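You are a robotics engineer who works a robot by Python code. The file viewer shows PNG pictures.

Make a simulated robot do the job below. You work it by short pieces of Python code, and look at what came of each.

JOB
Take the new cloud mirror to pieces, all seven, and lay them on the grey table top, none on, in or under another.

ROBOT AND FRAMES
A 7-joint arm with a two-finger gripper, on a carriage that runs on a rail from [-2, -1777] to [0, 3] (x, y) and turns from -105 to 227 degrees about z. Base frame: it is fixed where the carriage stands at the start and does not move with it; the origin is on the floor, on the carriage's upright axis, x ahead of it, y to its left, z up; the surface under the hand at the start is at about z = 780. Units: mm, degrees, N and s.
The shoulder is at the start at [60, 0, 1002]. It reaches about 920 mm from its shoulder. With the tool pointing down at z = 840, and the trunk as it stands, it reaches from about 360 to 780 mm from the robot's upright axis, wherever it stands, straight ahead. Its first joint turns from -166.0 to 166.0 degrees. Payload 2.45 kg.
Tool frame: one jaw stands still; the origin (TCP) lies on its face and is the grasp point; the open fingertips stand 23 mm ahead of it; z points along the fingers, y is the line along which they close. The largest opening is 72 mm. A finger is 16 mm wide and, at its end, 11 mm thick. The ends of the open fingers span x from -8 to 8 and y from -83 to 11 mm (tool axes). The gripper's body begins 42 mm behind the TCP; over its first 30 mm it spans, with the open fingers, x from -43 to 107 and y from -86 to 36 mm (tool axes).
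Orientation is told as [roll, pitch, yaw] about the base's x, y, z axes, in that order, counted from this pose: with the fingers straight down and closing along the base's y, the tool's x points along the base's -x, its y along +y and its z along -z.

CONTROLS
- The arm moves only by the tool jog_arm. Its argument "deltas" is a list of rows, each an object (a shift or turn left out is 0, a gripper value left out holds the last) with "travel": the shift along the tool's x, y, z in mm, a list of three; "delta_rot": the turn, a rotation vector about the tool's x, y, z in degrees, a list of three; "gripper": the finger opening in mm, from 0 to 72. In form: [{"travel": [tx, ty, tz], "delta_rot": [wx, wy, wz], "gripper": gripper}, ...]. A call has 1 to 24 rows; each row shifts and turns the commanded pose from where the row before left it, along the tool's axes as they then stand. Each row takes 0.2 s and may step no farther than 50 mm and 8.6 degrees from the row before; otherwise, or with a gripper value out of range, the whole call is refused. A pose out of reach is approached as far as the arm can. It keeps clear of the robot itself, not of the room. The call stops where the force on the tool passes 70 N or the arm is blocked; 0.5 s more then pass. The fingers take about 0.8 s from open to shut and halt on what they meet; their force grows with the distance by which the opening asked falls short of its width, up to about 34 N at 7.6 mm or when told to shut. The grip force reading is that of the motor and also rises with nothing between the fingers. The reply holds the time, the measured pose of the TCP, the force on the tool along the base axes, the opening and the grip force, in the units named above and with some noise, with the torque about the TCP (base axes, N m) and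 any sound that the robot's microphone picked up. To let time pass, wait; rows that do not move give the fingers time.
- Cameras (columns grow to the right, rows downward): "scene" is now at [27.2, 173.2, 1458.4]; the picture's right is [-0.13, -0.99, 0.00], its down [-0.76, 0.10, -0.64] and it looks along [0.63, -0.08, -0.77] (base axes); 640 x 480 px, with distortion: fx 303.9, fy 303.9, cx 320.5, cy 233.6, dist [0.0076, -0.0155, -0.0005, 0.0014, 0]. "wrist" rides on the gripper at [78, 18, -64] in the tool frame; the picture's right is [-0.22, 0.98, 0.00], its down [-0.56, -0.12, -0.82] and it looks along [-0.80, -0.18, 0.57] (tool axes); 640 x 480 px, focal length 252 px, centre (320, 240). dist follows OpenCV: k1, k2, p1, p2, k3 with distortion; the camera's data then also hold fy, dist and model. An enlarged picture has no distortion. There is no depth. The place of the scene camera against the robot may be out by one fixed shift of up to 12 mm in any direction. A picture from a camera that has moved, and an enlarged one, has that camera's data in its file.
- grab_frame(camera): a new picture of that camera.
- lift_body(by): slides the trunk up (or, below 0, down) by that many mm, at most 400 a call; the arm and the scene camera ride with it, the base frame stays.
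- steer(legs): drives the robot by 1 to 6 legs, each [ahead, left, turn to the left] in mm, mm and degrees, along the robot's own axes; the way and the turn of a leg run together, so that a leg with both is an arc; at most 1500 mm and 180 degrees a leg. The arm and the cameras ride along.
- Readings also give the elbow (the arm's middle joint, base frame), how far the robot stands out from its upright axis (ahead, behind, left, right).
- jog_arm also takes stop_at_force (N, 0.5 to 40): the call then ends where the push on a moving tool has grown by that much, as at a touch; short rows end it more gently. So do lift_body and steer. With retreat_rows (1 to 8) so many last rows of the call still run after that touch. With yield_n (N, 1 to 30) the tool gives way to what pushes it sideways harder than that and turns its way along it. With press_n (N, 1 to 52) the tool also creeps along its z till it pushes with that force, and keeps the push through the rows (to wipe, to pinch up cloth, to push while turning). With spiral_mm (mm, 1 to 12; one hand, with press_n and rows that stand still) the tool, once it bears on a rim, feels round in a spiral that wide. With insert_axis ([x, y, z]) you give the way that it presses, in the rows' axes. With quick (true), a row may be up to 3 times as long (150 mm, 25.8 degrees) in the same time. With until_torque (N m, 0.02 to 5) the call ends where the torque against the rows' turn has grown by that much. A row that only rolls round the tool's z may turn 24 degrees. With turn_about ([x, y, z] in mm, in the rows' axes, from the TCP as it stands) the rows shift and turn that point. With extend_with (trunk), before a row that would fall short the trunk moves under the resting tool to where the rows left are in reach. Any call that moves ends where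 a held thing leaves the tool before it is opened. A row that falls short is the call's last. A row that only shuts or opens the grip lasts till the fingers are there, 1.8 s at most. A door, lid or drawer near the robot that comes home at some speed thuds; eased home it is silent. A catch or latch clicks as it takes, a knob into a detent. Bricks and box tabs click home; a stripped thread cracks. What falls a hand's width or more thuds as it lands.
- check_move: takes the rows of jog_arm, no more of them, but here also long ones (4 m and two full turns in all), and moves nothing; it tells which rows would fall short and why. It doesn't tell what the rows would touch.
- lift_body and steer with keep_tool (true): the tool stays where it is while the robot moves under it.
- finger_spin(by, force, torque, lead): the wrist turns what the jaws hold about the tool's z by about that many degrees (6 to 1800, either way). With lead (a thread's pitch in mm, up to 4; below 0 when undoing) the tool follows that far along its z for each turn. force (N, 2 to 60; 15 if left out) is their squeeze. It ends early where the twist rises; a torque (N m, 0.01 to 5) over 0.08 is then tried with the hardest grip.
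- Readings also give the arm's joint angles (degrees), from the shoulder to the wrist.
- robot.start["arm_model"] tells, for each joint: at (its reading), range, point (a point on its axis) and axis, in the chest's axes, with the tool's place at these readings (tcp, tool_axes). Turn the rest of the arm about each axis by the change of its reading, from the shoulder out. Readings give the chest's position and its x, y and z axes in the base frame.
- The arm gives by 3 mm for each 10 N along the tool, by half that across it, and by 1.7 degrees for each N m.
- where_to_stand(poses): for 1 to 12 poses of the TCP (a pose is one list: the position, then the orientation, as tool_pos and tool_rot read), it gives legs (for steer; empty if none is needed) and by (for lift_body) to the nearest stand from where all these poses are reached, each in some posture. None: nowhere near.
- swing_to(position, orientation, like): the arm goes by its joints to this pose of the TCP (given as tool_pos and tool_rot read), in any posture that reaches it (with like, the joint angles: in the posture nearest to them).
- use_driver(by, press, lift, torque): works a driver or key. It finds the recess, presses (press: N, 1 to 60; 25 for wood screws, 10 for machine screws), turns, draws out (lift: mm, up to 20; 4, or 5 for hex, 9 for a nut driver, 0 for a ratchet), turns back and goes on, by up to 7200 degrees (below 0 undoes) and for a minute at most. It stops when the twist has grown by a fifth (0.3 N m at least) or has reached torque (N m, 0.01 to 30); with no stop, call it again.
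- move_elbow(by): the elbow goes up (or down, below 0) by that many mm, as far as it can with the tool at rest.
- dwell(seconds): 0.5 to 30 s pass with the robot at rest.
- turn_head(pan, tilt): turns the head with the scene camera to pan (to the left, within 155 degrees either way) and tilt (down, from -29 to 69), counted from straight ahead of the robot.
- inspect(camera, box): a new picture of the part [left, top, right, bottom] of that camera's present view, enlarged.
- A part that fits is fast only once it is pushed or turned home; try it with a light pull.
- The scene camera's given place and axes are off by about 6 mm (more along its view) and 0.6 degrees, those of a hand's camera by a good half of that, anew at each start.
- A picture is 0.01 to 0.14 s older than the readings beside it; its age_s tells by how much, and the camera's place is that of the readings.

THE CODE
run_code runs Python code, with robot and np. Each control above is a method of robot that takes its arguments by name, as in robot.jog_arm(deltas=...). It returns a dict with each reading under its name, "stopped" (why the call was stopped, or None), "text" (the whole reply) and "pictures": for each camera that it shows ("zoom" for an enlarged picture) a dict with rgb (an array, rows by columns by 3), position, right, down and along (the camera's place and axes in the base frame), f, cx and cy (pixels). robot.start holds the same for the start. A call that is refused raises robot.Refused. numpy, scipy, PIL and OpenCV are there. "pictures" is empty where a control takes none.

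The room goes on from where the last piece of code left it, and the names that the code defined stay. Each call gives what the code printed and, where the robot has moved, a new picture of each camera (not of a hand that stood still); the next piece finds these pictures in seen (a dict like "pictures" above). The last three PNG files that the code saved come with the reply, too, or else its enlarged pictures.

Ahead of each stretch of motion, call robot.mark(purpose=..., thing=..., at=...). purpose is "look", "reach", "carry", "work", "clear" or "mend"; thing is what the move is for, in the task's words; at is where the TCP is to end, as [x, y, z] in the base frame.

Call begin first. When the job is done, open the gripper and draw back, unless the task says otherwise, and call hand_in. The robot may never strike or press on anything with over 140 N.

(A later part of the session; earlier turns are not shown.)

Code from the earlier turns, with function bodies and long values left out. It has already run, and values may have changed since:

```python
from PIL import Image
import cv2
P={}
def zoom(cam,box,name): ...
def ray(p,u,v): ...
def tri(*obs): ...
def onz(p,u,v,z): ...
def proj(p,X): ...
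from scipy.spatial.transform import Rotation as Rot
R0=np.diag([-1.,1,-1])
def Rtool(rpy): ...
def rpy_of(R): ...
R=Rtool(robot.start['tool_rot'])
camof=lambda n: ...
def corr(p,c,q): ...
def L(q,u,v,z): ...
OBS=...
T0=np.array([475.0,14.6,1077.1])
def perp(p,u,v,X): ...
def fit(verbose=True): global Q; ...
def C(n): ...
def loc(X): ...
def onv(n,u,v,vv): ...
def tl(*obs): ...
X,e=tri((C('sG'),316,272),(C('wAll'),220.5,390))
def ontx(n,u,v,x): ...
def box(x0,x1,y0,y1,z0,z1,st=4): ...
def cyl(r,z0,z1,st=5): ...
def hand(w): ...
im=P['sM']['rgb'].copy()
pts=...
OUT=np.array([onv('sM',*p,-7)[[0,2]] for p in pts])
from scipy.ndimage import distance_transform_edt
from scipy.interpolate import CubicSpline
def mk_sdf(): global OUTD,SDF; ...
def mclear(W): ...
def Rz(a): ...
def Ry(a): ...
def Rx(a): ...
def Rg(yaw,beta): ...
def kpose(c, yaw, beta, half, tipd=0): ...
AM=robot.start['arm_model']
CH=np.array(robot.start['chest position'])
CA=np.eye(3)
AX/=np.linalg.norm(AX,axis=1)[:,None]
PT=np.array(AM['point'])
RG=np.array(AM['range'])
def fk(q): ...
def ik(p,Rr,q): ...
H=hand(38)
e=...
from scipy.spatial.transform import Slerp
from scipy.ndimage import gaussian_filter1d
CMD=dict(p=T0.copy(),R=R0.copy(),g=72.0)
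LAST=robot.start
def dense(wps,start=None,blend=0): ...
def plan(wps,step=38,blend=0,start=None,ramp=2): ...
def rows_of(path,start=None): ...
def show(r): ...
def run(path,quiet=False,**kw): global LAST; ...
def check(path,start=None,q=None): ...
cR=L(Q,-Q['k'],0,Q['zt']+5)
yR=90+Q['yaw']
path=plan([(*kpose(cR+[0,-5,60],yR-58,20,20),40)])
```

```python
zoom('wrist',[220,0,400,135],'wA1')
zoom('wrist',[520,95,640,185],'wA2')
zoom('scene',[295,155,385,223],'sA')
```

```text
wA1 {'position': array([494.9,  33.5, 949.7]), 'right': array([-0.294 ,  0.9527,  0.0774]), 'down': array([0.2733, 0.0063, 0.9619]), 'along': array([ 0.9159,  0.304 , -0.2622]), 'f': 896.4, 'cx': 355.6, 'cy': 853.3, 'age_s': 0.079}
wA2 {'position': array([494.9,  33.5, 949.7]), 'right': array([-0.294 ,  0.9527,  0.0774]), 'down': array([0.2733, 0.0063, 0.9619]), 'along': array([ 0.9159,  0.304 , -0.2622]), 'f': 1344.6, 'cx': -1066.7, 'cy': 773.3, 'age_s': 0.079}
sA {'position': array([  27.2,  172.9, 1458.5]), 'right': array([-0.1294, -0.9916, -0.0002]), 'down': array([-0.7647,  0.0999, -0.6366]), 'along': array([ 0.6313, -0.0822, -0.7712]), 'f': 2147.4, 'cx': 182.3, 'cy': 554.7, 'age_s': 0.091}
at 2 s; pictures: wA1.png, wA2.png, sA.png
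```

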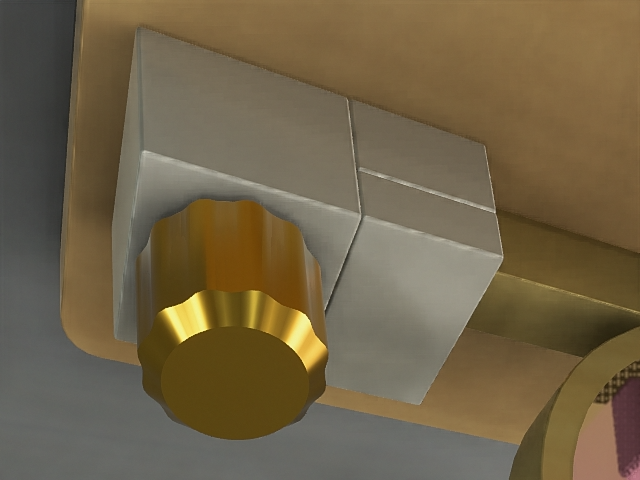

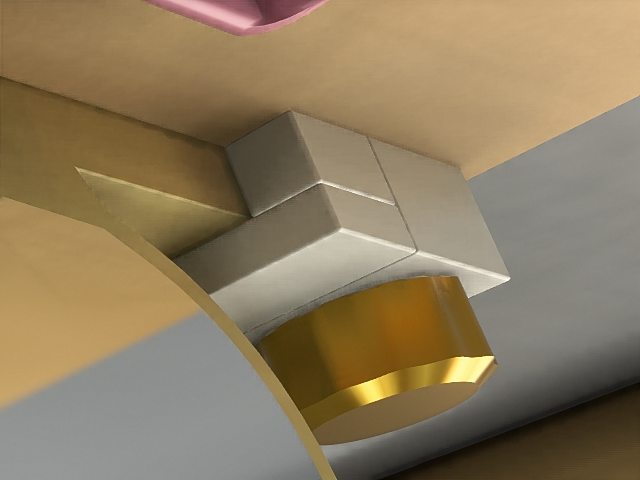

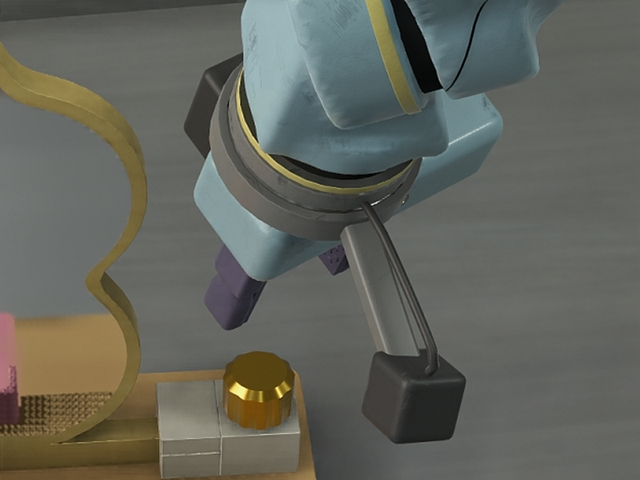

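```python
OBS+=[('-a,-w,zb',[('wA1',137,25)]),('-a,-w,zt',[('wA1',142,151)]),('-a,w,zt',[('wA1',114,340)]),
('-b,-w,zb',[('wA1',350,97)]),('-b,-w,zt',[('wA1',362,216)]),('-c,-w,zb',[('wA1',486,144)]),('-c,-w,zt',[('wA1',503,257)]),('-c,w,zt',[('wA1',419,405)]),
('-k,0,zk',[('wA1',234,386)]),
('c,-w,zb',[('wA2',291,109)]),('c,-w,zt',[('wA2',340,228)]),('b,-w,zb',[('wA2',366,135)]),('b,-w,zt',[('wA2',417,251)]),('a,-w,zb',[('wA2',460,167)]),('a,-w,zt',[('wA2',511,279)])]
s=fit()
def hand(w):
    return np.vstack([box(-8,8,0,11,0,23),box(-9,9,0,17,-42,0),box(-8,8,-w-11,-w,0,23),box(-9,9,-w-18,-w,-42,0),
      box(-25,25,-86,36,-80,-42),cyl(39,-88,-68),box(-43,-25,-22,22,-85,-45),cyl(38,-125,-88),cyl(50,-230,-125),box(66,107,-3,40,-92,-48),box(40,80,5,25,-85,-68)])
print('knob sil',onv('wA1',137,355,0),loc(onz(C('wA1'),137,355,Q['zk']-3)),loc(onz(C('wA1'),329,355,Q['zk']-3)))
print('knob top',[loc(onz(C('wA1'),*uv,Q['zk'])) for uv in [(160,383),(309,385),(234,326),(236,440)]])
print('base bottom',onv('s0',300,448,-94),onv('sT',300,419,-94),onv('wB',300,114,-94),onv('sT',300,372,-94),onv('wB',300,149,-94))
H=hand(38)
for sgn,yc in [(-1,90),(1,-90)]:
    c=L(Q,sgn*Q['k'],0,Q['zt']+5)
    for beta in [15,20]:
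        print(sgn,beta,[round(mclear((lambda p,Rr:p+H@Rr.T)(*kpose(c,yc+Q['yaw']+d,beta,19)))) for d in range(-75,76,15)])
```

```text
rms 0.48 max 2.09
x0=613.17±0.5, y0=207.42±0.7, yaw=-3.47±0.2, a=166.28±0.4, b=134.76±0.3, c=111.17±0.3, w=15.71±0.1, zt=828.29±0.8, zb=805.19±0.8, k=151.12±0.4, zk=848.12±0.8, pu=55.56±0.2, pv0=-81.23±0.3, pv1=-32.21±0.4, stx=5.90±2.6, sty=6.61±2.4, stz=-3.11±1.8, srx=-0.10±0.2, sry=0.32±0.2, srz=0.08±0.1, wtx=-1.42±0.6, wty=1.77±0.7, wtz=0.59±0.8, wrx=0.03±0.1, wry=0.33±0.1, wrz=0.61±0.1
knob sil [-165.2    0.   846.1] [-165.     1.   845.1] [-138.2   -6.4  845.1]
knob top [array([-161.6,    2.2,  848.1]), array([-140.5,   -3.2,  848.1]), array([-153.5,  -10.5,  848.1]), array([-148.2,   10.8,  848.1])]
base bottom [ 10.9 -94.  782.6] [ 10.8 -94.  783.5] [-105.7  -94.   781.7] [  8.4 -94.  804.6] [-110.6  -94.   806.7]
-1 15 [2, 3, 10, 16, 19, 22, 19, 16, 15, 14, 2]
-1 20 [5, 8, 15, 17, 20, 23, 20, 17, 15, 14, 8]
1 15 [0, 8, 10, 16, 19, 22, 19, 16, 15, 12, 0]
1 20 [6, 11, 15, 17, 20, 23, 20, 17, 15, 14, 6]
at 2 s; pictures: none, as the robot has not moved
```

```python
cR=L(Q,-Q['k'],0,Q['zt']+5.5);yR=90+Q['yaw']
path=plan([(*kpose(cR+[0,0,25],yR-55,20,19.5),40),(*kpose(cR,yR-55,20,18),40)],step=25,blend=5)
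path+=[(*kpose(cR,yR-55,20,14.3),30),(*kpose(cR,yR-55,20,14.3),19),(*kpose(cR,yR-55,20,14.3),19)]
check(path)
r=run(path)
print('force in tool',(CMD['R'].T@r['force']).round(1))
zoom('wrist',[200,120,400,270],'wG')
```

```text
n 8 mirror [11, 6, 5, 8, 11, 13, 13, 13] lowest 831 q [  8.  40.  16. 112.  -8.  13. -28.] ikerr 0.1
every row is in reach
{'time': 4.3, 'tool_pos': [591.8, 63.0, 854.9], 'tool_rot': [-0.1, -20.3, 31.5], 'force': [5.4, -6.1, -0.7], 'torque': [-0.01, -0.01, 0.03], 'grip_width': 27.4, 'finger_force': 28.2, 'joint angles': [8.3, 40.5, 16.2, 111.5, -7.6, 12.9, -28.1], 'stopped': None} | cmd [589.9  64.7 855.4] [  0.  -20.   31.5]
    ['mean force: [4.57, -5.98, 0.06]', "joints allow a turn about the tool's z of: [280.0, -190.0]"]
force in tool [-1.1 -8.   1.1]
wG {'position': array([500.2,  29. , 888.3]), 'right': array([-0.3353,  0.939 ,  0.0765]), 'down': array([0.2706, 0.0182, 0.9625]), 'along': array([ 0.9024,  0.3435, -0.2602]), 'f': 806.8, 'cx': 384.0, 'cy': 384.0, 'age_s': 0.089}
at 4 s; pictures: scene, wrist, wG.png
```

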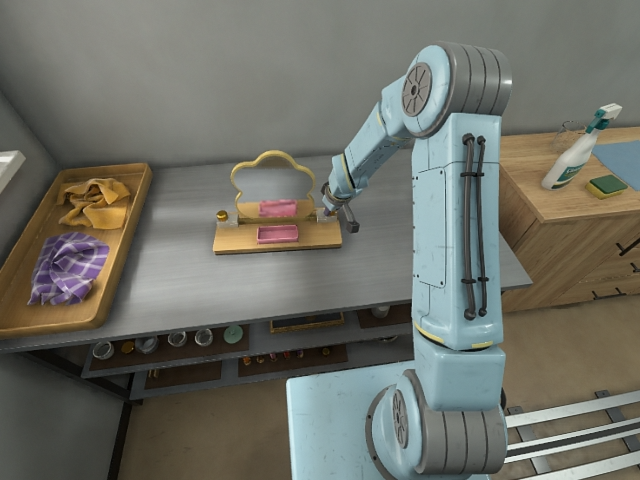

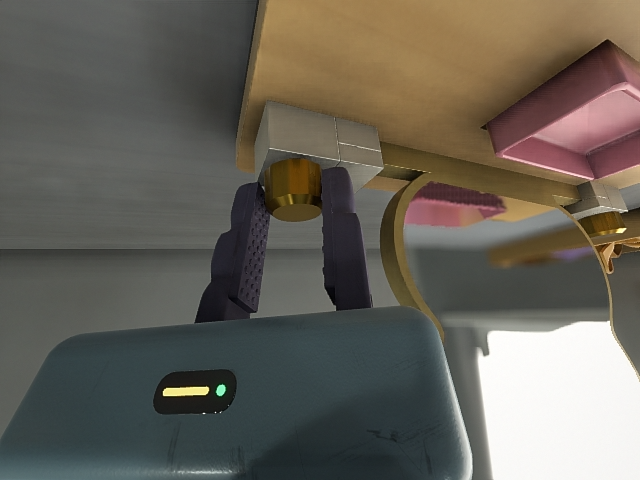

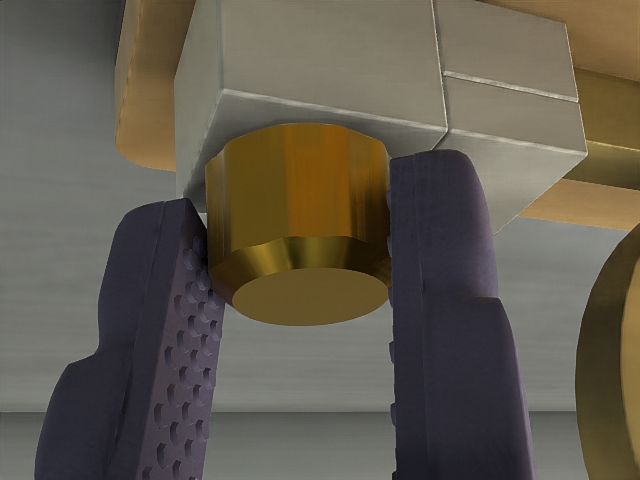

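```python
def camA(p): 
    A=np.stack([p['right'],p['down'],p['along']],1);U,_,V=np.linalg.svd(A);return U@V
LOG=[([475.2,15.2,1077.4],[0.1,0,0],P['wF']),([587.4,63.5,917.7],[0.1,-20.2,28.9],P['wA1']),(r['tool_pos'],r['tool_rot'],P['wG'])]
def handeye():
    Rc=Rot.from_matrix([Rtool(o).T@camA(p) for t,o,p in LOG]).mean().as_matrix()
    tc=np.array([(camA(p)@Rc.T).T@(p['position']-np.array(t)) for t,o,p in LOG]);return Rc,tc
def true_tool(p):
    Rc,tc=handeye();Rr=camA(p)@Rc.T;return p['position']-Rr@tc.mean(0),Rr
print(handeye()[1])
for t,o,p in LOG:
    a,b=true_tool(p);print(a.round(1),rpy_of(b).round(2))
OBS+=[('-a,-w,zt',[('wG',221,89)]),('-b,-w,zt',[('wG',447,130)]),('-c,-w,zt',[('wG',587,154)]),('-c,-w,zb',[('wG',570,24)]),('-k,0,zk',[('wG',310,298)])]
s=fit()
print(L(Q,-Q['k'],0,Q['zk']),onz(C('wG'),310,298,Q['zk']),cR)
print(r['text']);print(r['pictures'].keys())
```

```text
[[ 79.61319084  17.1776484  -62.88941278]
 [ 78.54232272  18.61709283 -62.96631954]
 [ 78.32658086  18.82780247 -64.5955152 ]]
[ 474.4   14.2 1076.8] [-0.06  0.02  0.03]
[587.6  64.1 917.3] [  0.13 -20.21  28.92]
[591.5  63.6 856.1] [  0.05 -20.31  31.44]
rms 0.55 max 2.62
x0=612.96±0.5, y0=207.70±0.6, yaw=-3.66±0.1, a=166.45±0.3, b=134.95±0.3, c=111.29±0.2, w=15.73±0.1, zt=828.59±0.7, zb=805.53±0.7, k=151.24±0.3, zk=848.37±0.7, pu=55.65±0.2, pv0=-81.23±0.3, pv1=-32.25±0.4, stx=4.52±2.6, sty=5.68±2.4, stz=-4.56±1.6, srx=-0.19±0.2, sry=0.39±0.2, srz=0.23±0.1, wtx=-1.45±0.6, wty=2.23±0.6, wtz=0.52±0.7, wrx=0.21±0.1, wry=0.27±0.1, wrz=0.78±0.1
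[603.29072853  56.76158127 848.36776935] [602.5  57.1 848.4] [604.03631961  56.58086226 833.79343678]
time: 4.3
tool_pos: [591.8, 63.0, 854.9]
tool_rot: [-0.1, -20.3, 31.5]
force: [5.4, -6.1, -0.7]
mean force: [4.57, -5.98, 0.06]
torque: [-0.01, -0.01, 0.03]
grip_width: 27.4
finger_force: 28.2
joint angles: [8.3, 40.5, 16.2, 111.5, -7.6, 12.9, -28.1]
elbow: [349.0, -33.2, 1288.0]
joints allow a turn about the tool's z of: [280.0, -190.0]
trunk travel left (down, up): [-485.0, 105.0]
robot x, y, heading: [0.0, -1.3, 0.0]
stands out: [637.0, 228.0, 227.0, 1987.0]
chest position: [0.7, -1.1, 1001.0]
chest axes: [[1.0, -0.0002, -0.0003], [0.0002, 1.0, 0.0004], [0.0003, -0.0004, 1.0]]
head pan, tilt: [-7.4, 50.5]
dict_keys([])
at 4 s; pictures: none, as the robot has not moved
```

```python
def snap(cam,box): return robot.inspect(camera=cam,box=box)['pictures']['zoom']
def shift(name,box,roi):
    a=P[name]['rgb'];b=snap('scene',box)['rgb'];x0,y0,x1,y1=roi
    m=cv2.matchTemplate(b,a[y0:y1,x0:x1],cv2.TM_CCOEFF_NORMED);_,v,_,l=cv2.minMaxLoc(m);return (l[0]-x0,l[1]-y0,round(v,2))
def basecheck(): print('base shift px (4px=1mm)',shift('sT',[245,210,309,258],(100,270,200,440)),shift('sT',[245,210,309,258],(470,250,570,420)),shift('sL',[205,200,265,245],(100,230,380,330)))
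basecheck()
cR=np.array([602.7,56.6,833.8]);half=12.7
def stroke(c,y0,y1,beta,half,g,dz=0,step=8.0,ramp=1):
    n=1
    while True:
        w=np.minimum(1,np.minimum(np.arange(1,n+1),np.arange(n,0,-1))/(ramp+1))
        if w.sum()*step>=abs(y1-y0): break
        n+=1
    return [(*kpose(np.array(c)+[0,0,dz*t],y0+t*(y1-y0),beta,half),g) for t in np.cumsum(w)/w.sum()]
robot.mark(purpose='work',thing='unscrew the right gold knob',at=kpose(cR,yR+60,20,half)[0].round(1).tolist())
r=run(stroke(cR,yR-55,yR,20,half,19,0.3))
print('force in tool',(CMD['R'].T@r['force']).round(1));basecheck()
zoom('wrist',[200,120,400,270],'wG2');LOG.append((r['tool_pos'],r['tool_rot'],P['wG2']))
```

```text
base shift px (4px=1mm) (-1, 1, 0.99) (-1, 1, 0.99) (-2, 1, 0.98)
{'time': 6.2, 'tool_pos': [589.8, 47.1, 855.7], 'tool_rot': [-0.1, -20.0, 85.9], 'force': [1.5, -5.6, -0.2], 'torque': [-0.07, 0.01, -0.15], 'grip_width': 27.4, 'finger_force': 28.8, 'joint angles': [28.9, 51.3, 41.7, 101.3, -30.6, 41.5, -80.7], 'stopped': None} | cmd [589.5  49.5 855.7] [  0.  -20.   86.5]
    ["joints allow a turn about the tool's z of: [360.0, -110.0]"]
force in tool [ 5.2 -1.8 -1.7]
base shift px (4px=1mm) (-3, 3, 0.99) (-2, 4, 0.98) (-2, 1, 0.98)
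wG2 {'position': array([565.6, -45.6, 889.6]), 'right': array([-0.9593,  0.2731,  0.0727]), 'down': array([0.1407, 0.2383, 0.961 ]), 'along': array([ 0.2451,  0.932 , -0.267 ]), 'f': 806.8, 'cx': 384.0, 'cy': 384.0, 'age_s': 0.088}
at 6 s; pictures: scene, wrist, wG2.png
```

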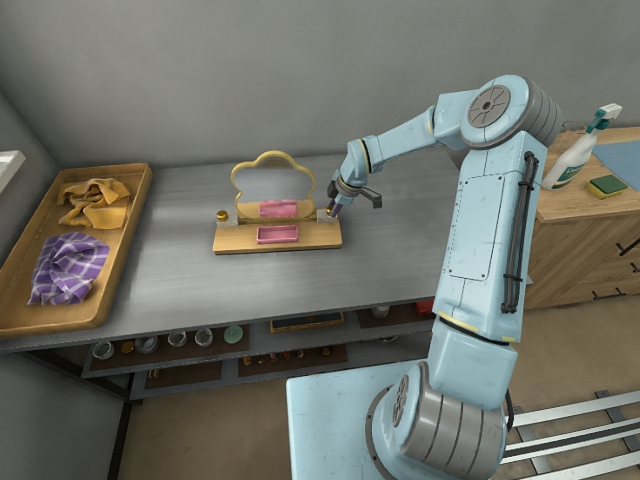

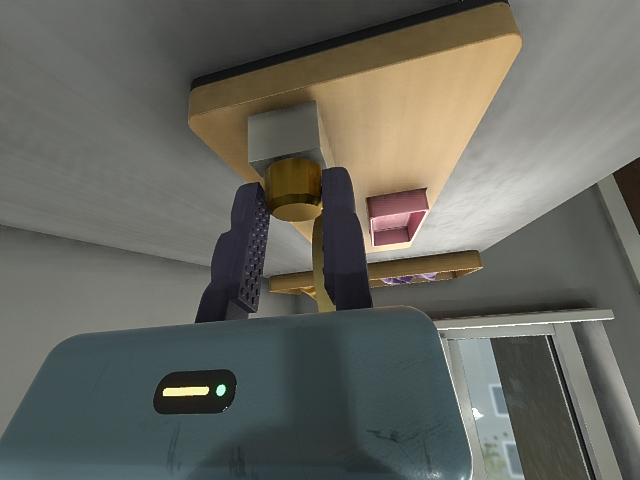

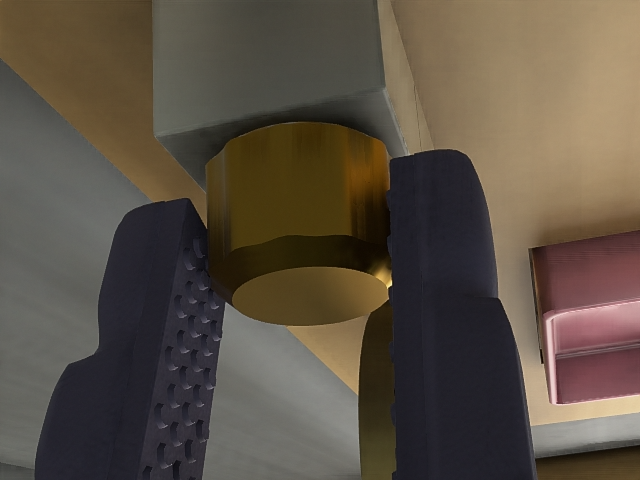

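```python
a,b=true_tool(P['wG2']);print(a.round(1),rpy_of(b).round(2),onz(C('wG2'),310,297,Q['zk']+.3))
cR=np.array([602.9,55.8,834.1])
path=stroke(cR,yR,yR+62,20,half,19,0.4)
path+=[(path[-1][0]+[0,0,1.2],path[-1][1],19)]
r=run(path)
print('force in tool',(CMD['R'].T@r['force']).round(1));basecheck()
P['wG3']=snap('wrist',[200,120,400,270]);LOG.append((r['tool_pos'],r['tool_rot'],P['wG3']));Image.fromarray(P['wG3']['rgb']).save('wG3.png')
a,b=true_tool(P['wG3']);print(a.round(1),rpy_of(b).round(2))
```

```text
[590.4  48.2 856.5] [ -0.09 -19.91  85.96] [602.4  54.  848.7]
{'time': 8.3, 'tool_pos': [603.3, 39.6, 855.2], 'tool_rot': [0.1, -19.9, 147.9], 'force': [4.7, -3.8, -0.3], 'torque': [-0.26, -0.09, -0.09], 'grip_width': 27.4, 'finger_force': 28.4, 'joint angles': [25.4, 60.4, 47.2, 83.9, -51.9, 79.3, -145.2], 'stopped': None} | cmd [603.   40.9 857.3] [  0.  -20.  148.5]
    ["joints allow a turn about the tool's z of: [360.0, -30.0]"]
force in tool [ 5.7  0.8 -1.8]
base shift px (4px=1mm) (-3, 4, 0.99) (-2, 5, 0.98) (-2, 2, 0.98)
[603.4  40.4 856. ] [  0.11 -19.69 147.84]
at 8 s; pictures: scene, wrist, wG3.png
```

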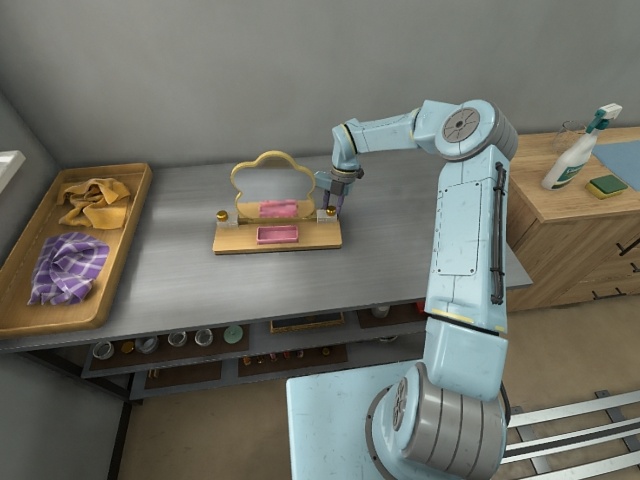

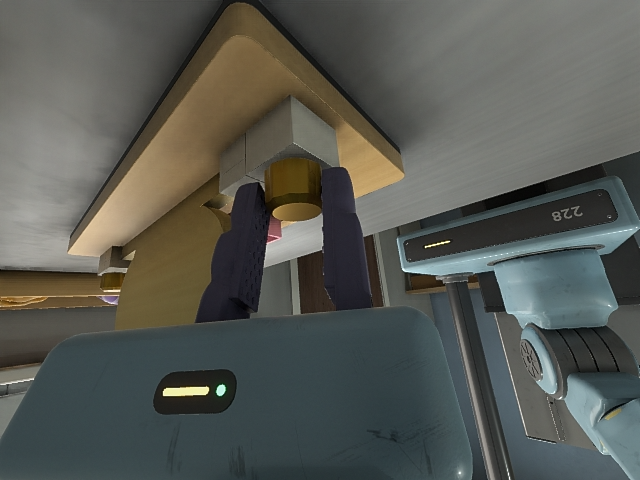

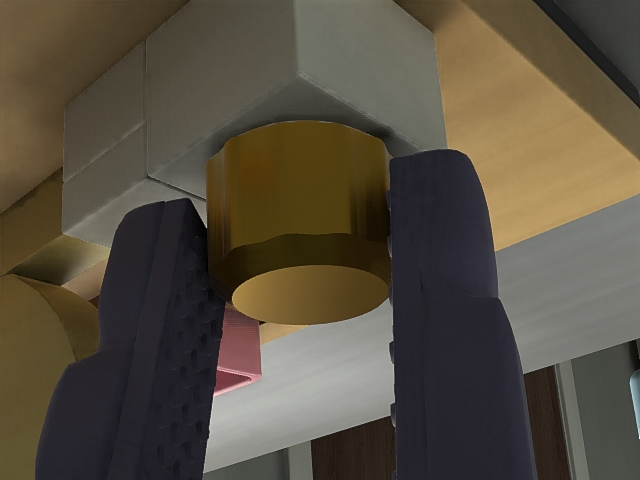

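```python
def back(c,y1,y0,beta,half,name=None):
    ho=half+4.5
    path=[(*kpose(c,y1,beta,half+1.5),37),(*kpose(c,y1-2,beta,ho),37)]+stroke(c,y1-2,y0+2,beta,ho,37,step=8.5)
    path+=[(*kpose(c,y0,beta,half),30),(*kpose(c,y0,beta,half),19)]
    return run(path)
def fwd(c,y0,y1,beta,half,dz,pull):
    path=stroke(c,y0,y1,beta,half,19,dz,step=8.5)
    if pull: path+=[(path[-1][0]+[0,0,pull],path[-1][1],19)]
    return run(path)
def wsnap(name,box=[200,120,400,270]):
    P[name]=snap('wrist',box);LOG.append((LAST['tool_pos'],LAST['tool_rot'],P[name]));Image.fromarray(P[name]['rgb']).save(name+'.png')
    a,b=true_tool(P[name]);print(name,'true',a.round(1),rpy_of(b).round(2),'F tool',(CMD['R'].T@LAST['force']).round(1))
cR=np.array([602.8,55.7,834.5])
r=back(cR,yR+62,yR-56,20,half);wsnap('wG4')
r=fwd(cR,yR-56,yR+64,20,half,1.5,1.5);wsnap('wG5');basecheck()
```

```text
{'time': 12.8, 'tool_pos': [589.7, 62.8, 856.1], 'tool_rot': [0.3, -20.1, 30.3], 'force': [2.2, -2.1, 0.3], 'torque': [0.05, -0.03, -0.02], 'grip_width': 27.4, 'finger_force': 27.2, 'joint angles': [8.3, 40.4, 16.4, 111.6, -8.9, 13.1, -25.7], 'stopped': None} | cmd [589.6  62.6 856.1] [  0.  -20.   30.5]
    ["joints allow a turn about the tool's z of: [280.0, -200.0]"]
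wG4 true [590.3  64.2 856.5] [  0.24 -20.23  30.28] F tool [-0.9 -2.9  0. ]
{'time': 16.4, 'tool_pos': [603.5, 39.2, 856.5], 'tool_rot': [0.1, -20.1, 150.4], 'force': [-2.7, -2.0, -6.9], 'torque': [0.0, 0.01, 0.01], 'grip_width': 26.4, 'finger_force': 32.9, 'joint angles': [25.2, 60.8, 48.0, 83.6, -53.5, 81.1, -147.4], 'stopped': None} | cmd [603.4  40.8 859.1] [ -0.  -20.  150.5]
    ["joints allow a turn about the tool's z of: [360.0, -30.0]"]
wG5 true [602.9  40.9 856.7] [  0.16 -20.14 150.48] F tool [1.1 3.1 7. ]
base shift px (4px=1mm) (-4, 2, 0.99) (-3, 4, 0.98) (-2, -1, 0.98)
at 16 s; pictures: scene, wrist, wG4.png, wG5.png
```

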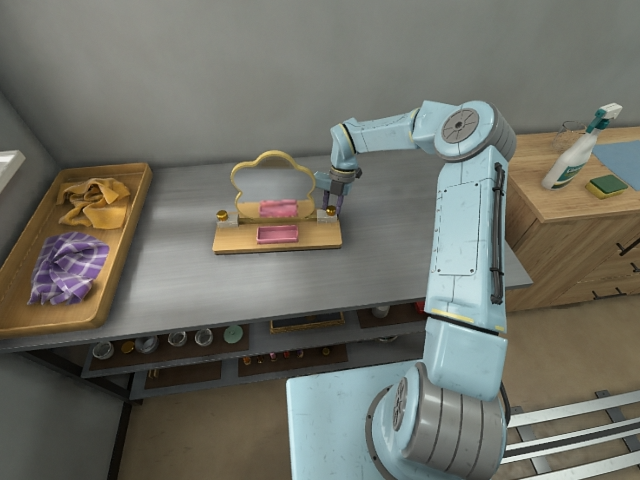

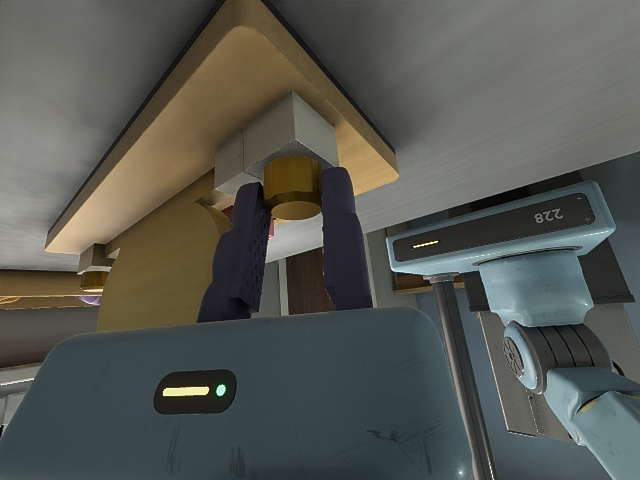

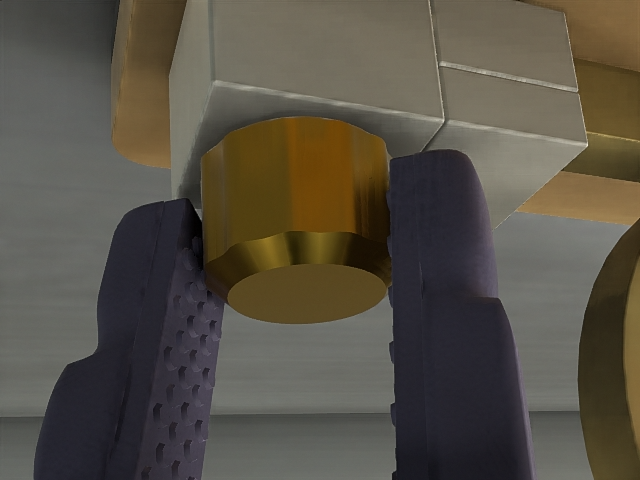

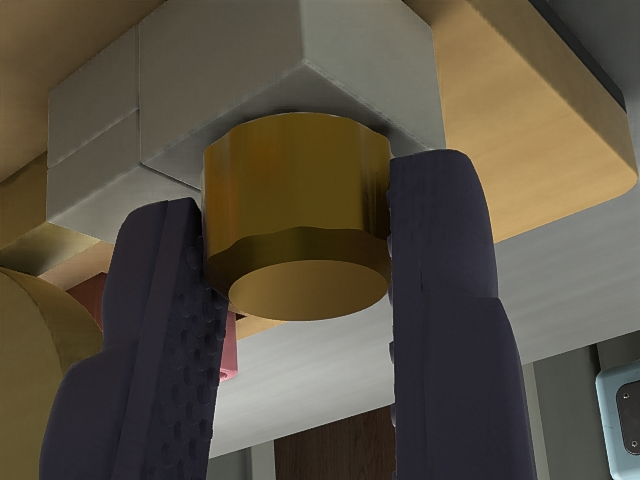

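```python
nR=2
for i in range(3):
    cR=np.array([602.8,55.5,833.8+0.4*nR])
    r=back(cR+[0,0,0.5],yR+64,yR-56,20,half)
    if r['stopped']: break
    r=fwd(cR+[0,0,0.5],yR-56,yR+64,20,half,1.3,0.9);nR+=1
    if r['stopped'] or r['force'][2]>-1.8: break
wsnap('wG6');basecheck();print(nR)
```

```text
{'time': 21.4, 'tool_pos': [588.2, 62.6, 857.8], 'tool_rot': [0.2, -20.0, 30.4], 'force': [2.4, -3.7, 0.4], 'torque': [-0.08, 0.06, -0.01], 'grip_width': 26.4, 'finger_force': 33.5, 'joint angles': [8.6, 40.3, 16.7, 112.0, -10.7, 12.9, -23.9], 'stopped': None} | cmd [589.6  62.4 856.7] [  0.  -20.   30.5]
    ["joints allow a turn about the tool's z of: [280.0, -200.0]"]
{'time': 25.1, 'tool_pos': [603.0, 39.1, 856.4], 'tool_rot': [0.2, -19.9, 150.3], 'force': [2.3, -3.4, -1.9], 'torque': [-0.06, -0.05, -0.02], 'grip_width': 26.4, 'finger_force': 33.0, 'joint angles': [25.7, 61.1, 48.6, 83.7, -54.2, 81.1, -146.9], 'stopped': None} | cmd [603.4  40.6 858.9] [ -0.  -20.  150.5]
    ["joints allow a turn about the tool's z of: [360.0, -30.0]"]
{'time': 29.6, 'tool_pos': [588.5, 63.6, 857.8], 'tool_rot': [0.3, -19.9, 30.7], 'force': [0.6, -1.1, 1.2], 'torque': [0.07, 0.0, -0.03], 'grip_width': 27.1, 'finger_force': 26.5, 'joint angles': [9.2, 40.4, 17.6, 111.9, -12.5, 13.4, -22.7], 'stopped': None} | cmd [589.6  62.4 857.1] [  0.  -20.   30.5]
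    ["joints allow a turn about the tool's z of: [280.0, -200.0]"]
{'time': 33.2, 'tool_pos': [601.7, 40.5, 857.9], 'tool_rot': [0.3, -20.1, 150.6], 'force': [1.9, 0.8, -5.9], 'torque': [-0.12, 0.05, -0.02], 'grip_width': 27.1, 'finger_force': 33.7, 'joint angles': [25.9, 61.2, 49.2, 83.9, -54.8, 81.6, -146.9], 'stopped': None} | cmd [603.4  40.6 859.3] [ -0.  -20.  150.5]
    ["joints allow a turn about the tool's z of: [360.0, -30.0]"]
{'time': 38.2, 'tool_pos': [587.4, 62.8, 857.0], 'tool_rot': [0.5, -19.8, 30.6], 'force': [0.4, 0.3, 0.2], 'torque': [-0.04, 0.0, 0.02], 'grip_width': 26.2, 'finger_force': 33.2, 'joint angles': [9.6, 40.4, 18.0, 112.0, -13.4, 13.5, -22.0], 'stopped': None} | cmd [589.6  62.4 857.5] [  0.  -20.   30.5]
    ["joints allow a turn about the tool's z of: [280.0, -200.0]"]
{'time': 41.8, 'tool_pos': [601.7, 38.9, 857.7], 'tool_rot': [0.2, -20.2, 150.6], 'force': [-1.0, -1.2, -5.5], 'torque': [0.05, 0.02, -0.04], 'grip_width': 26.2, 'finger_force': 33.2, 'joint angles': [26.4, 61.5, 50.2, 84.0, -55.8, 82.0, -146.6], 'stopped': None} | cmd [603.4  40.6 859.7] [ -0.  -20.  150.5]
    ["joints allow a turn about the tool's z of: [360.0, -30.0]"]
wG6 true [601.1  40.1 858.2] [  0.24 -20.06 150.68] F tool [1.6 1.5 5.3]
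base shift px (4px=1mm) (-4, 7, 0.99) (-2, 12, 0.98) (0, 1, 0.97)
5
at 42 s; pictures: scene, wrist, wG6.png
```

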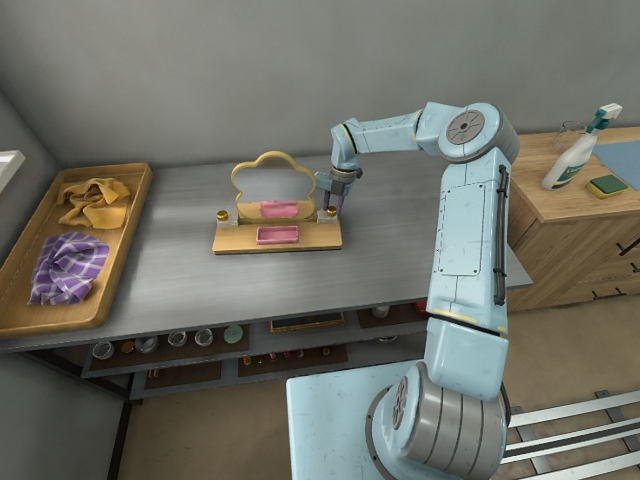

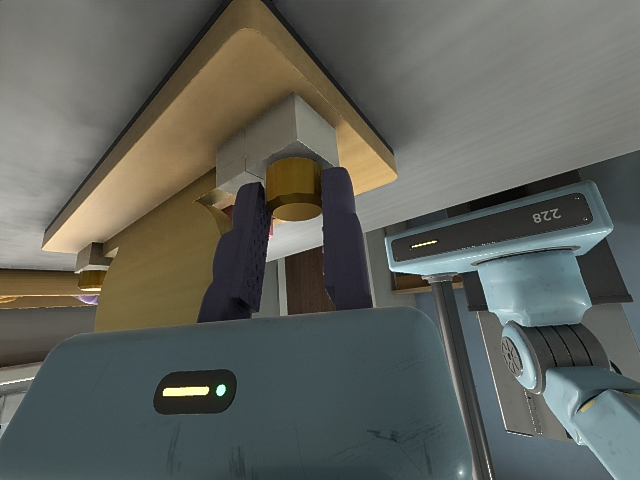

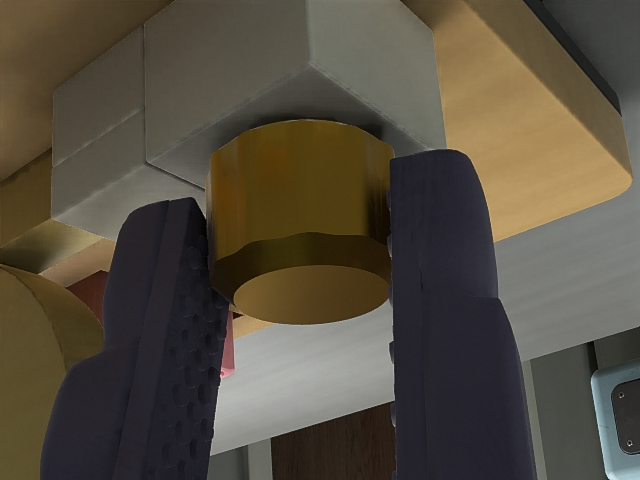

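```python
print(handeye()[1].mean(0),handeye()[1].std(0))
print(onz(C('wG6'),313,295,Q['zk']+2))
def sync(gain=1.0,zgain=None):
    p=robot.grab_frame(camera='wrist')['pictures']['wrist'];p={k:v for k,v in p.items() if k!='rgb'}
    LOG.append((LAST['tool_pos'],LAST['tool_rot'],p));a,b=true_tool(p)
    est=a-b@(np.array([.15,.15,.3])*(b.T@LAST['force']));d=est-CMD['p']
    CMD['p']=CMD['p']+d*[gain,gain,gain if zgain is None else zgain]
    rv=Rot.from_matrix(b@CMD['R'].T).as_rotvec(degrees=True)-1.7*np.array(LAST['torque'])
    CMD['R']=Rot.from_rotvec(rv*gain,degrees=True).as_matrix()@CMD['R'];print('   sync',d.round(1),rv.round(2))
sync(1.0,0.5)
cxy=[600.8,54.6]
for i in range(3):
    cR=np.array([*cxy,834.3+0.4*nR])
    r=back(cR,yR+64,yR-56,20,half);sync(0.5)
    if r['stopped']: break
    r=fwd(cR,yR-56,yR+64,20,half,1.0,1.0);nR+=1;sync(0.5)
    if r['stopped'] or r['force'][2]>-1.5: break
wsnap('wG7');basecheck();print(nR)
```

```text
[ 77.50772037  17.68492427 -63.82128184] [1.0877261  0.87024233 0.57900883]
[600.1  53.7 850.4]
   sync [-1.8 -0.6 -0. ] [-0.24  0.14  0.28]
{'time': 46.7, 'tool_pos': [587.2, 63.0, 857.1], 'tool_rot': [0.6, -19.9, 30.1], 'force': [-1.8, 2.3, 0.9], 'torque': [0.08, 0.18, 0.06], 'grip_width': 26.2, 'finger_force': 33.6, 'joint angles': [10.4, 40.4, 18.9, 112.3, -15.8, 13.1, -19.2], 'stopped': None} | cmd [587.6  61.5 857.9] [  0.  -20.   30.5]
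    ["joints allow a turn about the tool's z of: [280.0, -200.0]"]
   sync [-1.9  0.5 -2.1] [ 0.28 -0.11 -0.38]
{'time': 50.5, 'tool_pos': [601.2, 40.3, 857.7], 'tool_rot': [0.2, -20.4, 150.6], 'force': [-2.3, 4.9, -7.3], 'torque': [-0.22, 0.04, 0.02], 'grip_width': 26.2, 'finger_force': 33.3, 'joint angles': [27.1, 62.2, 51.5, 84.0, -57.0, 82.9, -146.1], 'stopped': None} | cmd [601.4  39.7 859.9] [ -0.  -20.  150.5]
    ["joints allow a turn about the tool's z of: [360.0, -30.0]"]
   sync [-0.4 -0.9  0.5] [0.42 0.39 0.04]
{'time': 54.8, 'tool_pos': [584.7, 62.3, 857.1], 'tool_rot': [0.1, -20.0, 30.7], 'force': [-2.0, 2.3, -0.2], 'torque': [0.05, 0.07, 0.0], 'grip_width': 27.3, 'finger_force': 29.3, 'joint angles': [10.5, 40.4, 19.3, 112.5, -18.4, 13.1, -17.0], 'stopped': None} | cmd [587.6  61.5 858.3] [  0.  -20.   30.5]
    ["joints allow a turn about the tool's z of: [280.0, -200.0]"]
   sync [-2.1  0.6 -1.2] [-0.04 -0.04  0.12]
{'time': 58.5, 'tool_pos': [600.2, 39.1, 857.6], 'tool_rot': [0.3, -20.2, 150.5], 'force': [-2.9, 0.4, -1.6], 'torque': [-0.03, -0.01, 0.02], 'grip_width': 27.3, 'finger_force': 29.2, 'joint angles': [27.2, 62.5, 52.0, 84.0, -57.9, 83.2, -145.6], 'stopped': None} | cmd [601.4  39.7 860.3] [ -0.  -20.  150.5]
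    ["joints allow a turn about the tool's z of: [360.0, -30.0]"]
   sync [ 0.5  0.2 -1.9] [-0.15  0.55  0.07]
{'time': 63.1, 'tool_pos': [586.0, 62.9, 858.9], 'tool_rot': [0.3, -20.0, 30.6], 'force': [-3.7, 5.3, -0.2], 'torque': [-0.21, -0.13, 0.03], 'grip_width': 26.3, 'finger_force': 33.6, 'joint angles': [11.3, 40.3, 20.2, 112.5, -20.7, 13.5, -15.1], 'stopped': None} | cmd [587.6  61.5 858.7] [  0.  -20.   30.5]
    ["joints allow a turn about the tool's z of: [280.0, -200.0]"]
   sync [-3.5 -0.9 -0.2] [ 0.53  0.15 -0.11]
{'time': 66.7, 'tool_pos': [601.7, 40.0, 858.5], 'tool_rot': [0.4, -20.1, 150.5], 'force': [-4.5, -0.5, -1.7], 'torque': [0.07, -0.09, 0.05], 'grip_width': 26.3, 'finger_force': 33.5, 'joint angles': [27.3, 62.5, 52.5, 83.8, -58.6, 83.7, -145.4], 'stopped': None} | cmd [601.4  39.7 860.7] [ -0.  -20.  150.5]
    ["joints allow a turn about the tool's z of: [360.0, -30.0]"]
   sync [ 1.   0.6 -1.7] [-0.38  0.55 -0.11]
wG7 true [601.6  40.2 858.4] [  0.45 -20.21 150.37] F tool [-2.9  2.6  2.9]
base shift px (4px=1mm) (-3, 6, 0.99) (-2, 11, 0.97) (1, 0, 0.97)
8
at 67 s; pictures: scene, wrist, wG7.png
```

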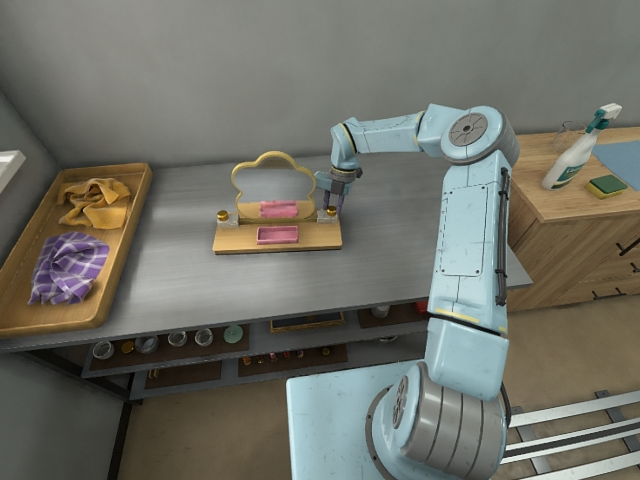

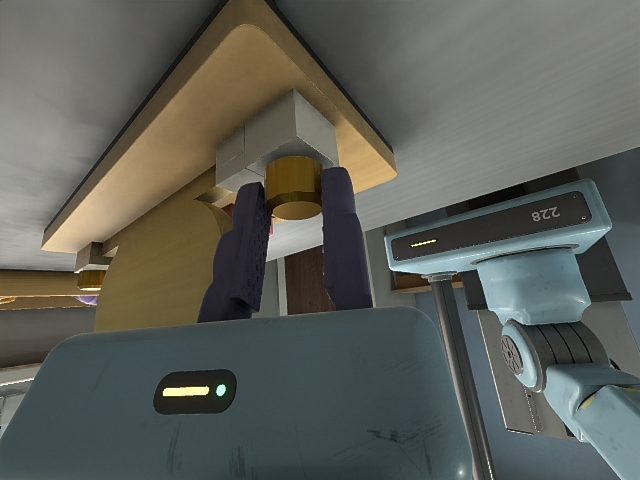

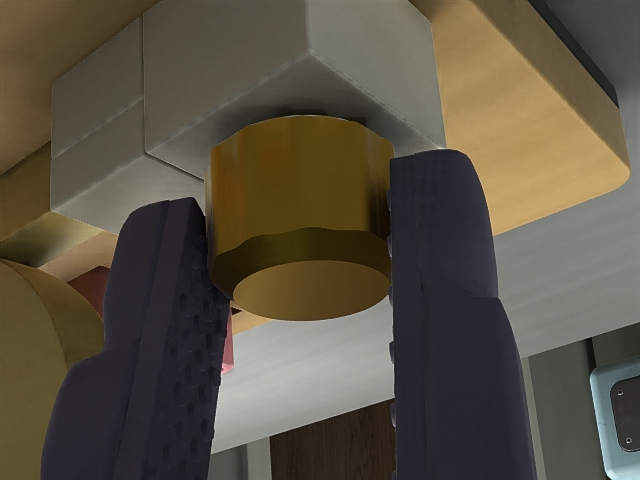

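```python
def isfree():
    for j in range(2):
        if LAST['force'][2]<-3.0: return False
        run([(CMD['p']+[0,0,1.5 if j==0 else 2.0],CMD['R'],CMD['g'])],quiet=True);print('   pull',LAST['force'],LAST['tool_pos'])
    return LAST['force'][2]>-3.0
cxy=np.array([600.1,54.8])
free=isfree()
for i in range(3):
    if free: break
    cR=np.array([*cxy,834.3+0.35*nR])
    r=back(cR,yR+64,yR-56,20,half);F1=np.array(r['force'])
    if r['stopped']: break
    r=fwd(cR,yR-56,yR+64,20,half,1.2,1.4);nR+=1
    cxy=cxy+0.06*(F1+r['force'])[:2]
    if r['stopped']: break
    free=isfree()
wsnap('wG7');basecheck();print(nR,free,cxy)
```

```text
pull [-5.4, -0.1, -2.9] [601.7, 40.0, 858.5]
   pull [-3.1, 2.9, -10.0] [601.8, 40.0, 858.6]
{'time': 71.9, 'tool_pos': [585.9, 62.2, 858.8], 'tool_rot': [0.3, -20.2, 30.3], 'force': [-1.8, 3.9, -0.7], 'torque': [0.04, 0.03, 0.05], 'grip_width': 26.9, 'finger_force': 24.2, 'joint angles': [11.3, 40.4, 20.2, 112.8, -21.1, 12.7, -14.1], 'stopped': None} | cmd [586.9  61.7 858.7] [  0.  -20.   30.5]
    ["joints allow a turn about the tool's z of: [280.0, -200.0]"]
{'time': 75.5, 'tool_pos': [601.5, 39.1, 859.1], 'tool_rot': [0.0, -19.9, 150.9], 'force': [2.4, 3.4, -5.7], 'torque': [0.02, -0.03, -0.1], 'grip_width': 26.5, 'finger_force': 33.4, 'joint angles': [28.1, 63.1, 53.9, 84.2, -59.8, 83.7, -145.0], 'stopped': None} | cmd [600.7  39.9 861.3] [ -0.  -20.  150.5]
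    ["joints allow a turn about the tool's z of: [360.0, -30.0]"]
{'time': 80.1, 'tool_pos': [583.4, 61.2, 857.6], 'tool_rot': [0.1, -20.2, 30.6], 'force': [-1.8, 3.4, 0.3], 'torque': [0.11, 0.05, 0.07], 'grip_width': 27.1, 'finger_force': 29.4, 'joint angles': [12.0, 40.4, 21.1, 112.9, -24.1, 13.0, -11.9], 'stopped': None} | cmd [586.9  62.2 859.1] [  0.  -20.   30.5]
    ["joints allow a turn about the tool's z of: [280.0, -200.0]"]
{'time': 83.7, 'tool_pos': [600.6, 38.5, 858.3], 'tool_rot': [0.2, -19.6, 150.4], 'force': [3.5, 0.0, -5.5], 'torque': [-0.13, -0.1, -0.1], 'grip_width': 27.1, 'finger_force': 29.5, 'joint angles': [28.6, 63.3, 54.6, 84.5, -60.5, 83.6, -143.9], 'stopped': None} | cmd [600.7  40.3 861.7] [ -0.  -20.  150.5]
    ["joints allow a turn about the tool's z of: [360.0, -30.0]"]
{'time': 88.5, 'tool_pos': [584.7, 61.0, 859.2], 'tool_rot': [0.0, -19.9, 30.8], 'force': [-3.6, 3.5, 1.1], 'torque': [0.04, 0.18, 0.05], 'grip_width': 26.3, 'finger_force': 33.4, 'joint angles': [12.8, 40.6, 22.2, 112.8, -27.3, 13.8, -9.4], 'stopped': None} | cmd [587.   62.4 859.4] [  0.  -20.   30.5]
    ["joints allow a turn about the tool's z of: [280.0, -200.0]"]
{'time': 92.0, 'tool_pos': [599.5, 39.0, 859.5], 'tool_rot': [0.1, -19.8, 151.0], 'force': [4.3, 2.6, -4.5], 'torque': [-0.05, 0.0, -0.11], 'grip_width': 26.3, 'finger_force': 33.5, 'joint angles': [28.6, 63.2, 54.7, 84.7, -60.7, 83.9, -144.5], 'stopped': None} | cmd [600.8  40.5 862. ] [ -0.  -20.  150.5]
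    ["joints allow a turn about the tool's z of: [360.0, -30.0]"]
wG7 true [599.7  38.5 860.3] [  0.21 -19.77 150.99] F tool [ 3.9 -4.4  3.4]
base shift px (4px=1mm) (-2, 11, 0.99) (0, 18, 0.97) (5, 3, 0.95)
11 False [600.28   55.808]
at 92 s; pictures: scene, wrist, wG7.png
```

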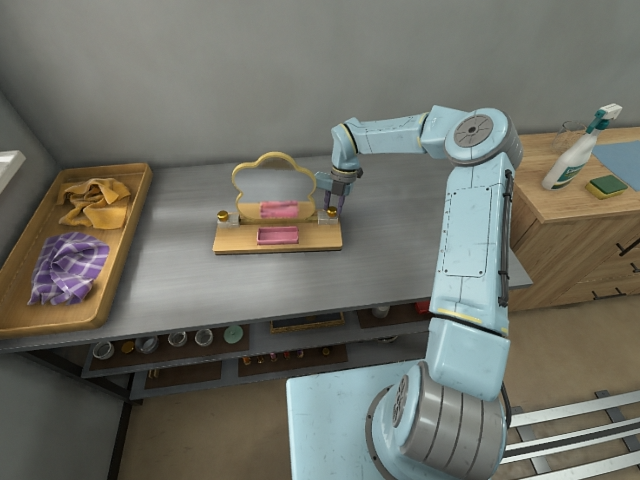

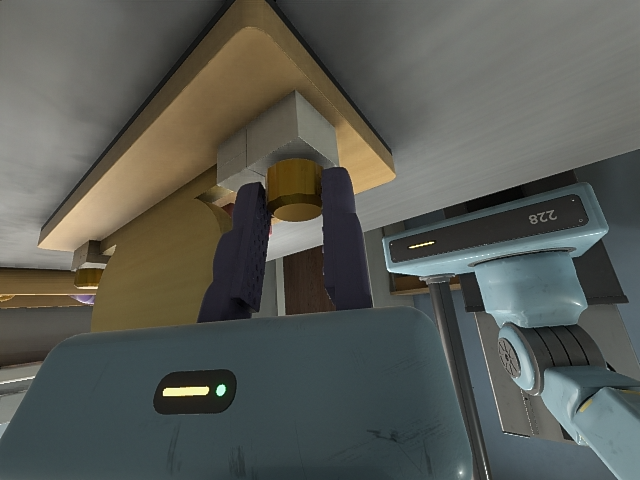

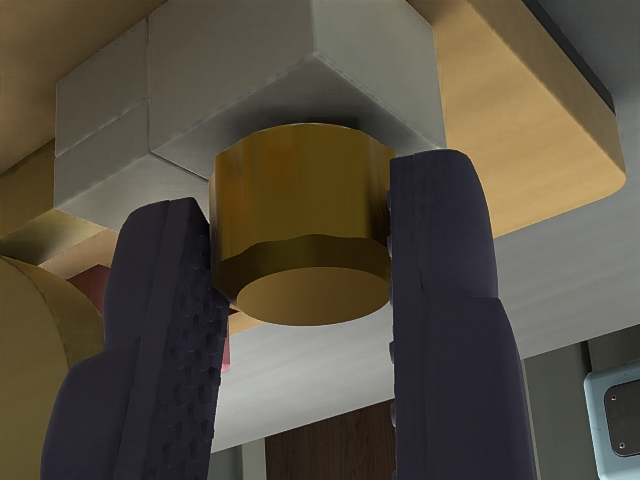

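```python
def knob3(n,u,v,w,D=21.9):
    p=C(n);o,d=ray(p,u,v);z=p['f']*D/w;return (o+d*z/(d@p['along'])).round(1)
print(knob3('wG',310,297,156),knob3('wG3',310,295,156),knob3('wG5',309,291,160),knob3('wG6',312,295,158),knob3('wG7',314,296,155))
print('clamp corner',onz(C('wG3'),298,74,Q['zt']),onz(C('wG6'),311,63,Q['zt']),onz(C('wG7'),315,53,Q['zt']))
print('knob over clamp', onz(C('wG3'),310,295,Q['zk']+.4),[onz(C('wG7'),314,296,Q['zk']+h) for h in (3,4,5)])
```

```text
[603.8  57.4 847.7] [603.4  54.5 847.7] [603.8  53.4 849.1] [600.6  53.4 850.6] [597.8  52.9 852. ]
clamp corner [618.4  37.5 828.6] [613.8  37.8 828.6] [611.7  36.4 828.6]
knob over clamp [605.1  52.7 848.8] [array([596.7,  54. , 851.4]), array([598.4,  52.3, 852.4]), array([600.1,  50.7, 853.4])]
at 92 s; pictures: none, as the robot has not moved
```

```python
sync(1.0,0.5)
cxy=np.array([598.7,53.3])
def cycles(n,yc,y0,y1,count,beta=20):
    global cxy
    for i in range(n):
        c=np.array([*cxy,834.3+0.36*count])
        r=back(c,yc+y1,yc+y0,beta,half);F1=np.array(r['force'])
        if r['stopped']: return count,None
        r=fwd(c,yc+y0,yc+y1,beta,half,1.2,1.2);count+=1
        cxy=cxy+0.07*(F1+r['force'])[:2]
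        if r['stopped']: return count,None
        if isfree(): return count,True
    return count,False
nR,free=cycles(4,yR,-56,64,nR)
wsnap('wG7');basecheck();print(nR,free,cxy)
```

```text
sync [-1.6 -2.5 -0.6] [-0.19 -0.1   0.72]
{'time': 96.8, 'tool_pos': [584.1, 61.7, 860.3], 'tool_rot': [0.3, -19.9, 29.8], 'force': [-1.8, 2.8, 0.7], 'torque': [0.07, 0.17, 0.02], 'grip_width': 26.3, 'finger_force': 33.3, 'joint angles': [13.3, 40.5, 23.0, 112.8, -29.3, 14.1, -6.8], 'stopped': None} | cmd [585.5  60.2 859.9] [  0.  -20.   30.5]
    ["joints allow a turn about the tool's z of: [280.0, -200.0]"]
{'time': 100.3, 'tool_pos': [597.0, 39.4, 860.9], 'tool_rot': [0.2, -20.4, 150.0], 'force': [-4.7, 5.2, -2.8], 'torque': [-0.01, 0.06, 0.07], 'grip_width': 26.3, 'finger_force': 33.3, 'joint angles': [29.1, 63.5, 55.6, 84.8, -60.9, 84.6, -143.5], 'stopped': None} | cmd [599.3  38.4 862.3] [ -0.  -20.  150.5]
    ["joints allow a turn about the tool's z of: [360.0, -30.0]"]
   pull [-2.9, 5.4, -7.5] [597.2, 39.4, 860.9]
{'time': 105.2, 'tool_pos': [582.1, 62.0, 860.9], 'tool_rot': [0.4, -20.2, 29.8], 'force': [-1.7, 4.7, 0.4], 'torque': [0.07, 0.06, 0.07], 'grip_width': 27.1, 'finger_force': 29.6, 'joint angles': [14.0, 40.5, 23.7, 113.2, -31.1, 13.8, -5.0], 'stopped': None} | cmd [585.   60.8 860.2] [  0.  -20.   30.5]
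    ["joints allow a turn about the tool's z of: [280.0, -200.0]"]
{'time': 109.0, 'tool_pos': [598.3, 37.9, 863.1], 'tool_rot': [-0.3, -20.4, 150.1], 'force': [2.7, -0.4, -1.7], 'torque': [0.0, -0.1, -0.05], 'grip_width': 27.1, 'finger_force': 29.3, 'joint angles': [29.9, 64.2, 57.1, 84.8, -62.2, 85.2, -143.2], 'stopped': None} | cmd [598.8  38.9 862.6] [ -0.  -20.  150.5]
    ["joints allow a turn about the tool's z of: [360.0, -30.0]"]
   pull [1.6, -0.4, -0.5] [598.3, 37.9, 863.9]
   pull [0.2, 0.9, -0.4] [597.2, 36.5, 867.0]
wG7 true [596.7  37.2 866.6] [ -0.34 -20.52 149.93] F tool [-0.1 -0.9  0.5]
base shift px (4px=1mm) (-1, 10, 0.99) (0, 17, 0.97) (5, 2, 0.96)
13 True [598.315  54.161]
at 110 s; pictures: scene, wrist, wG7.png
```

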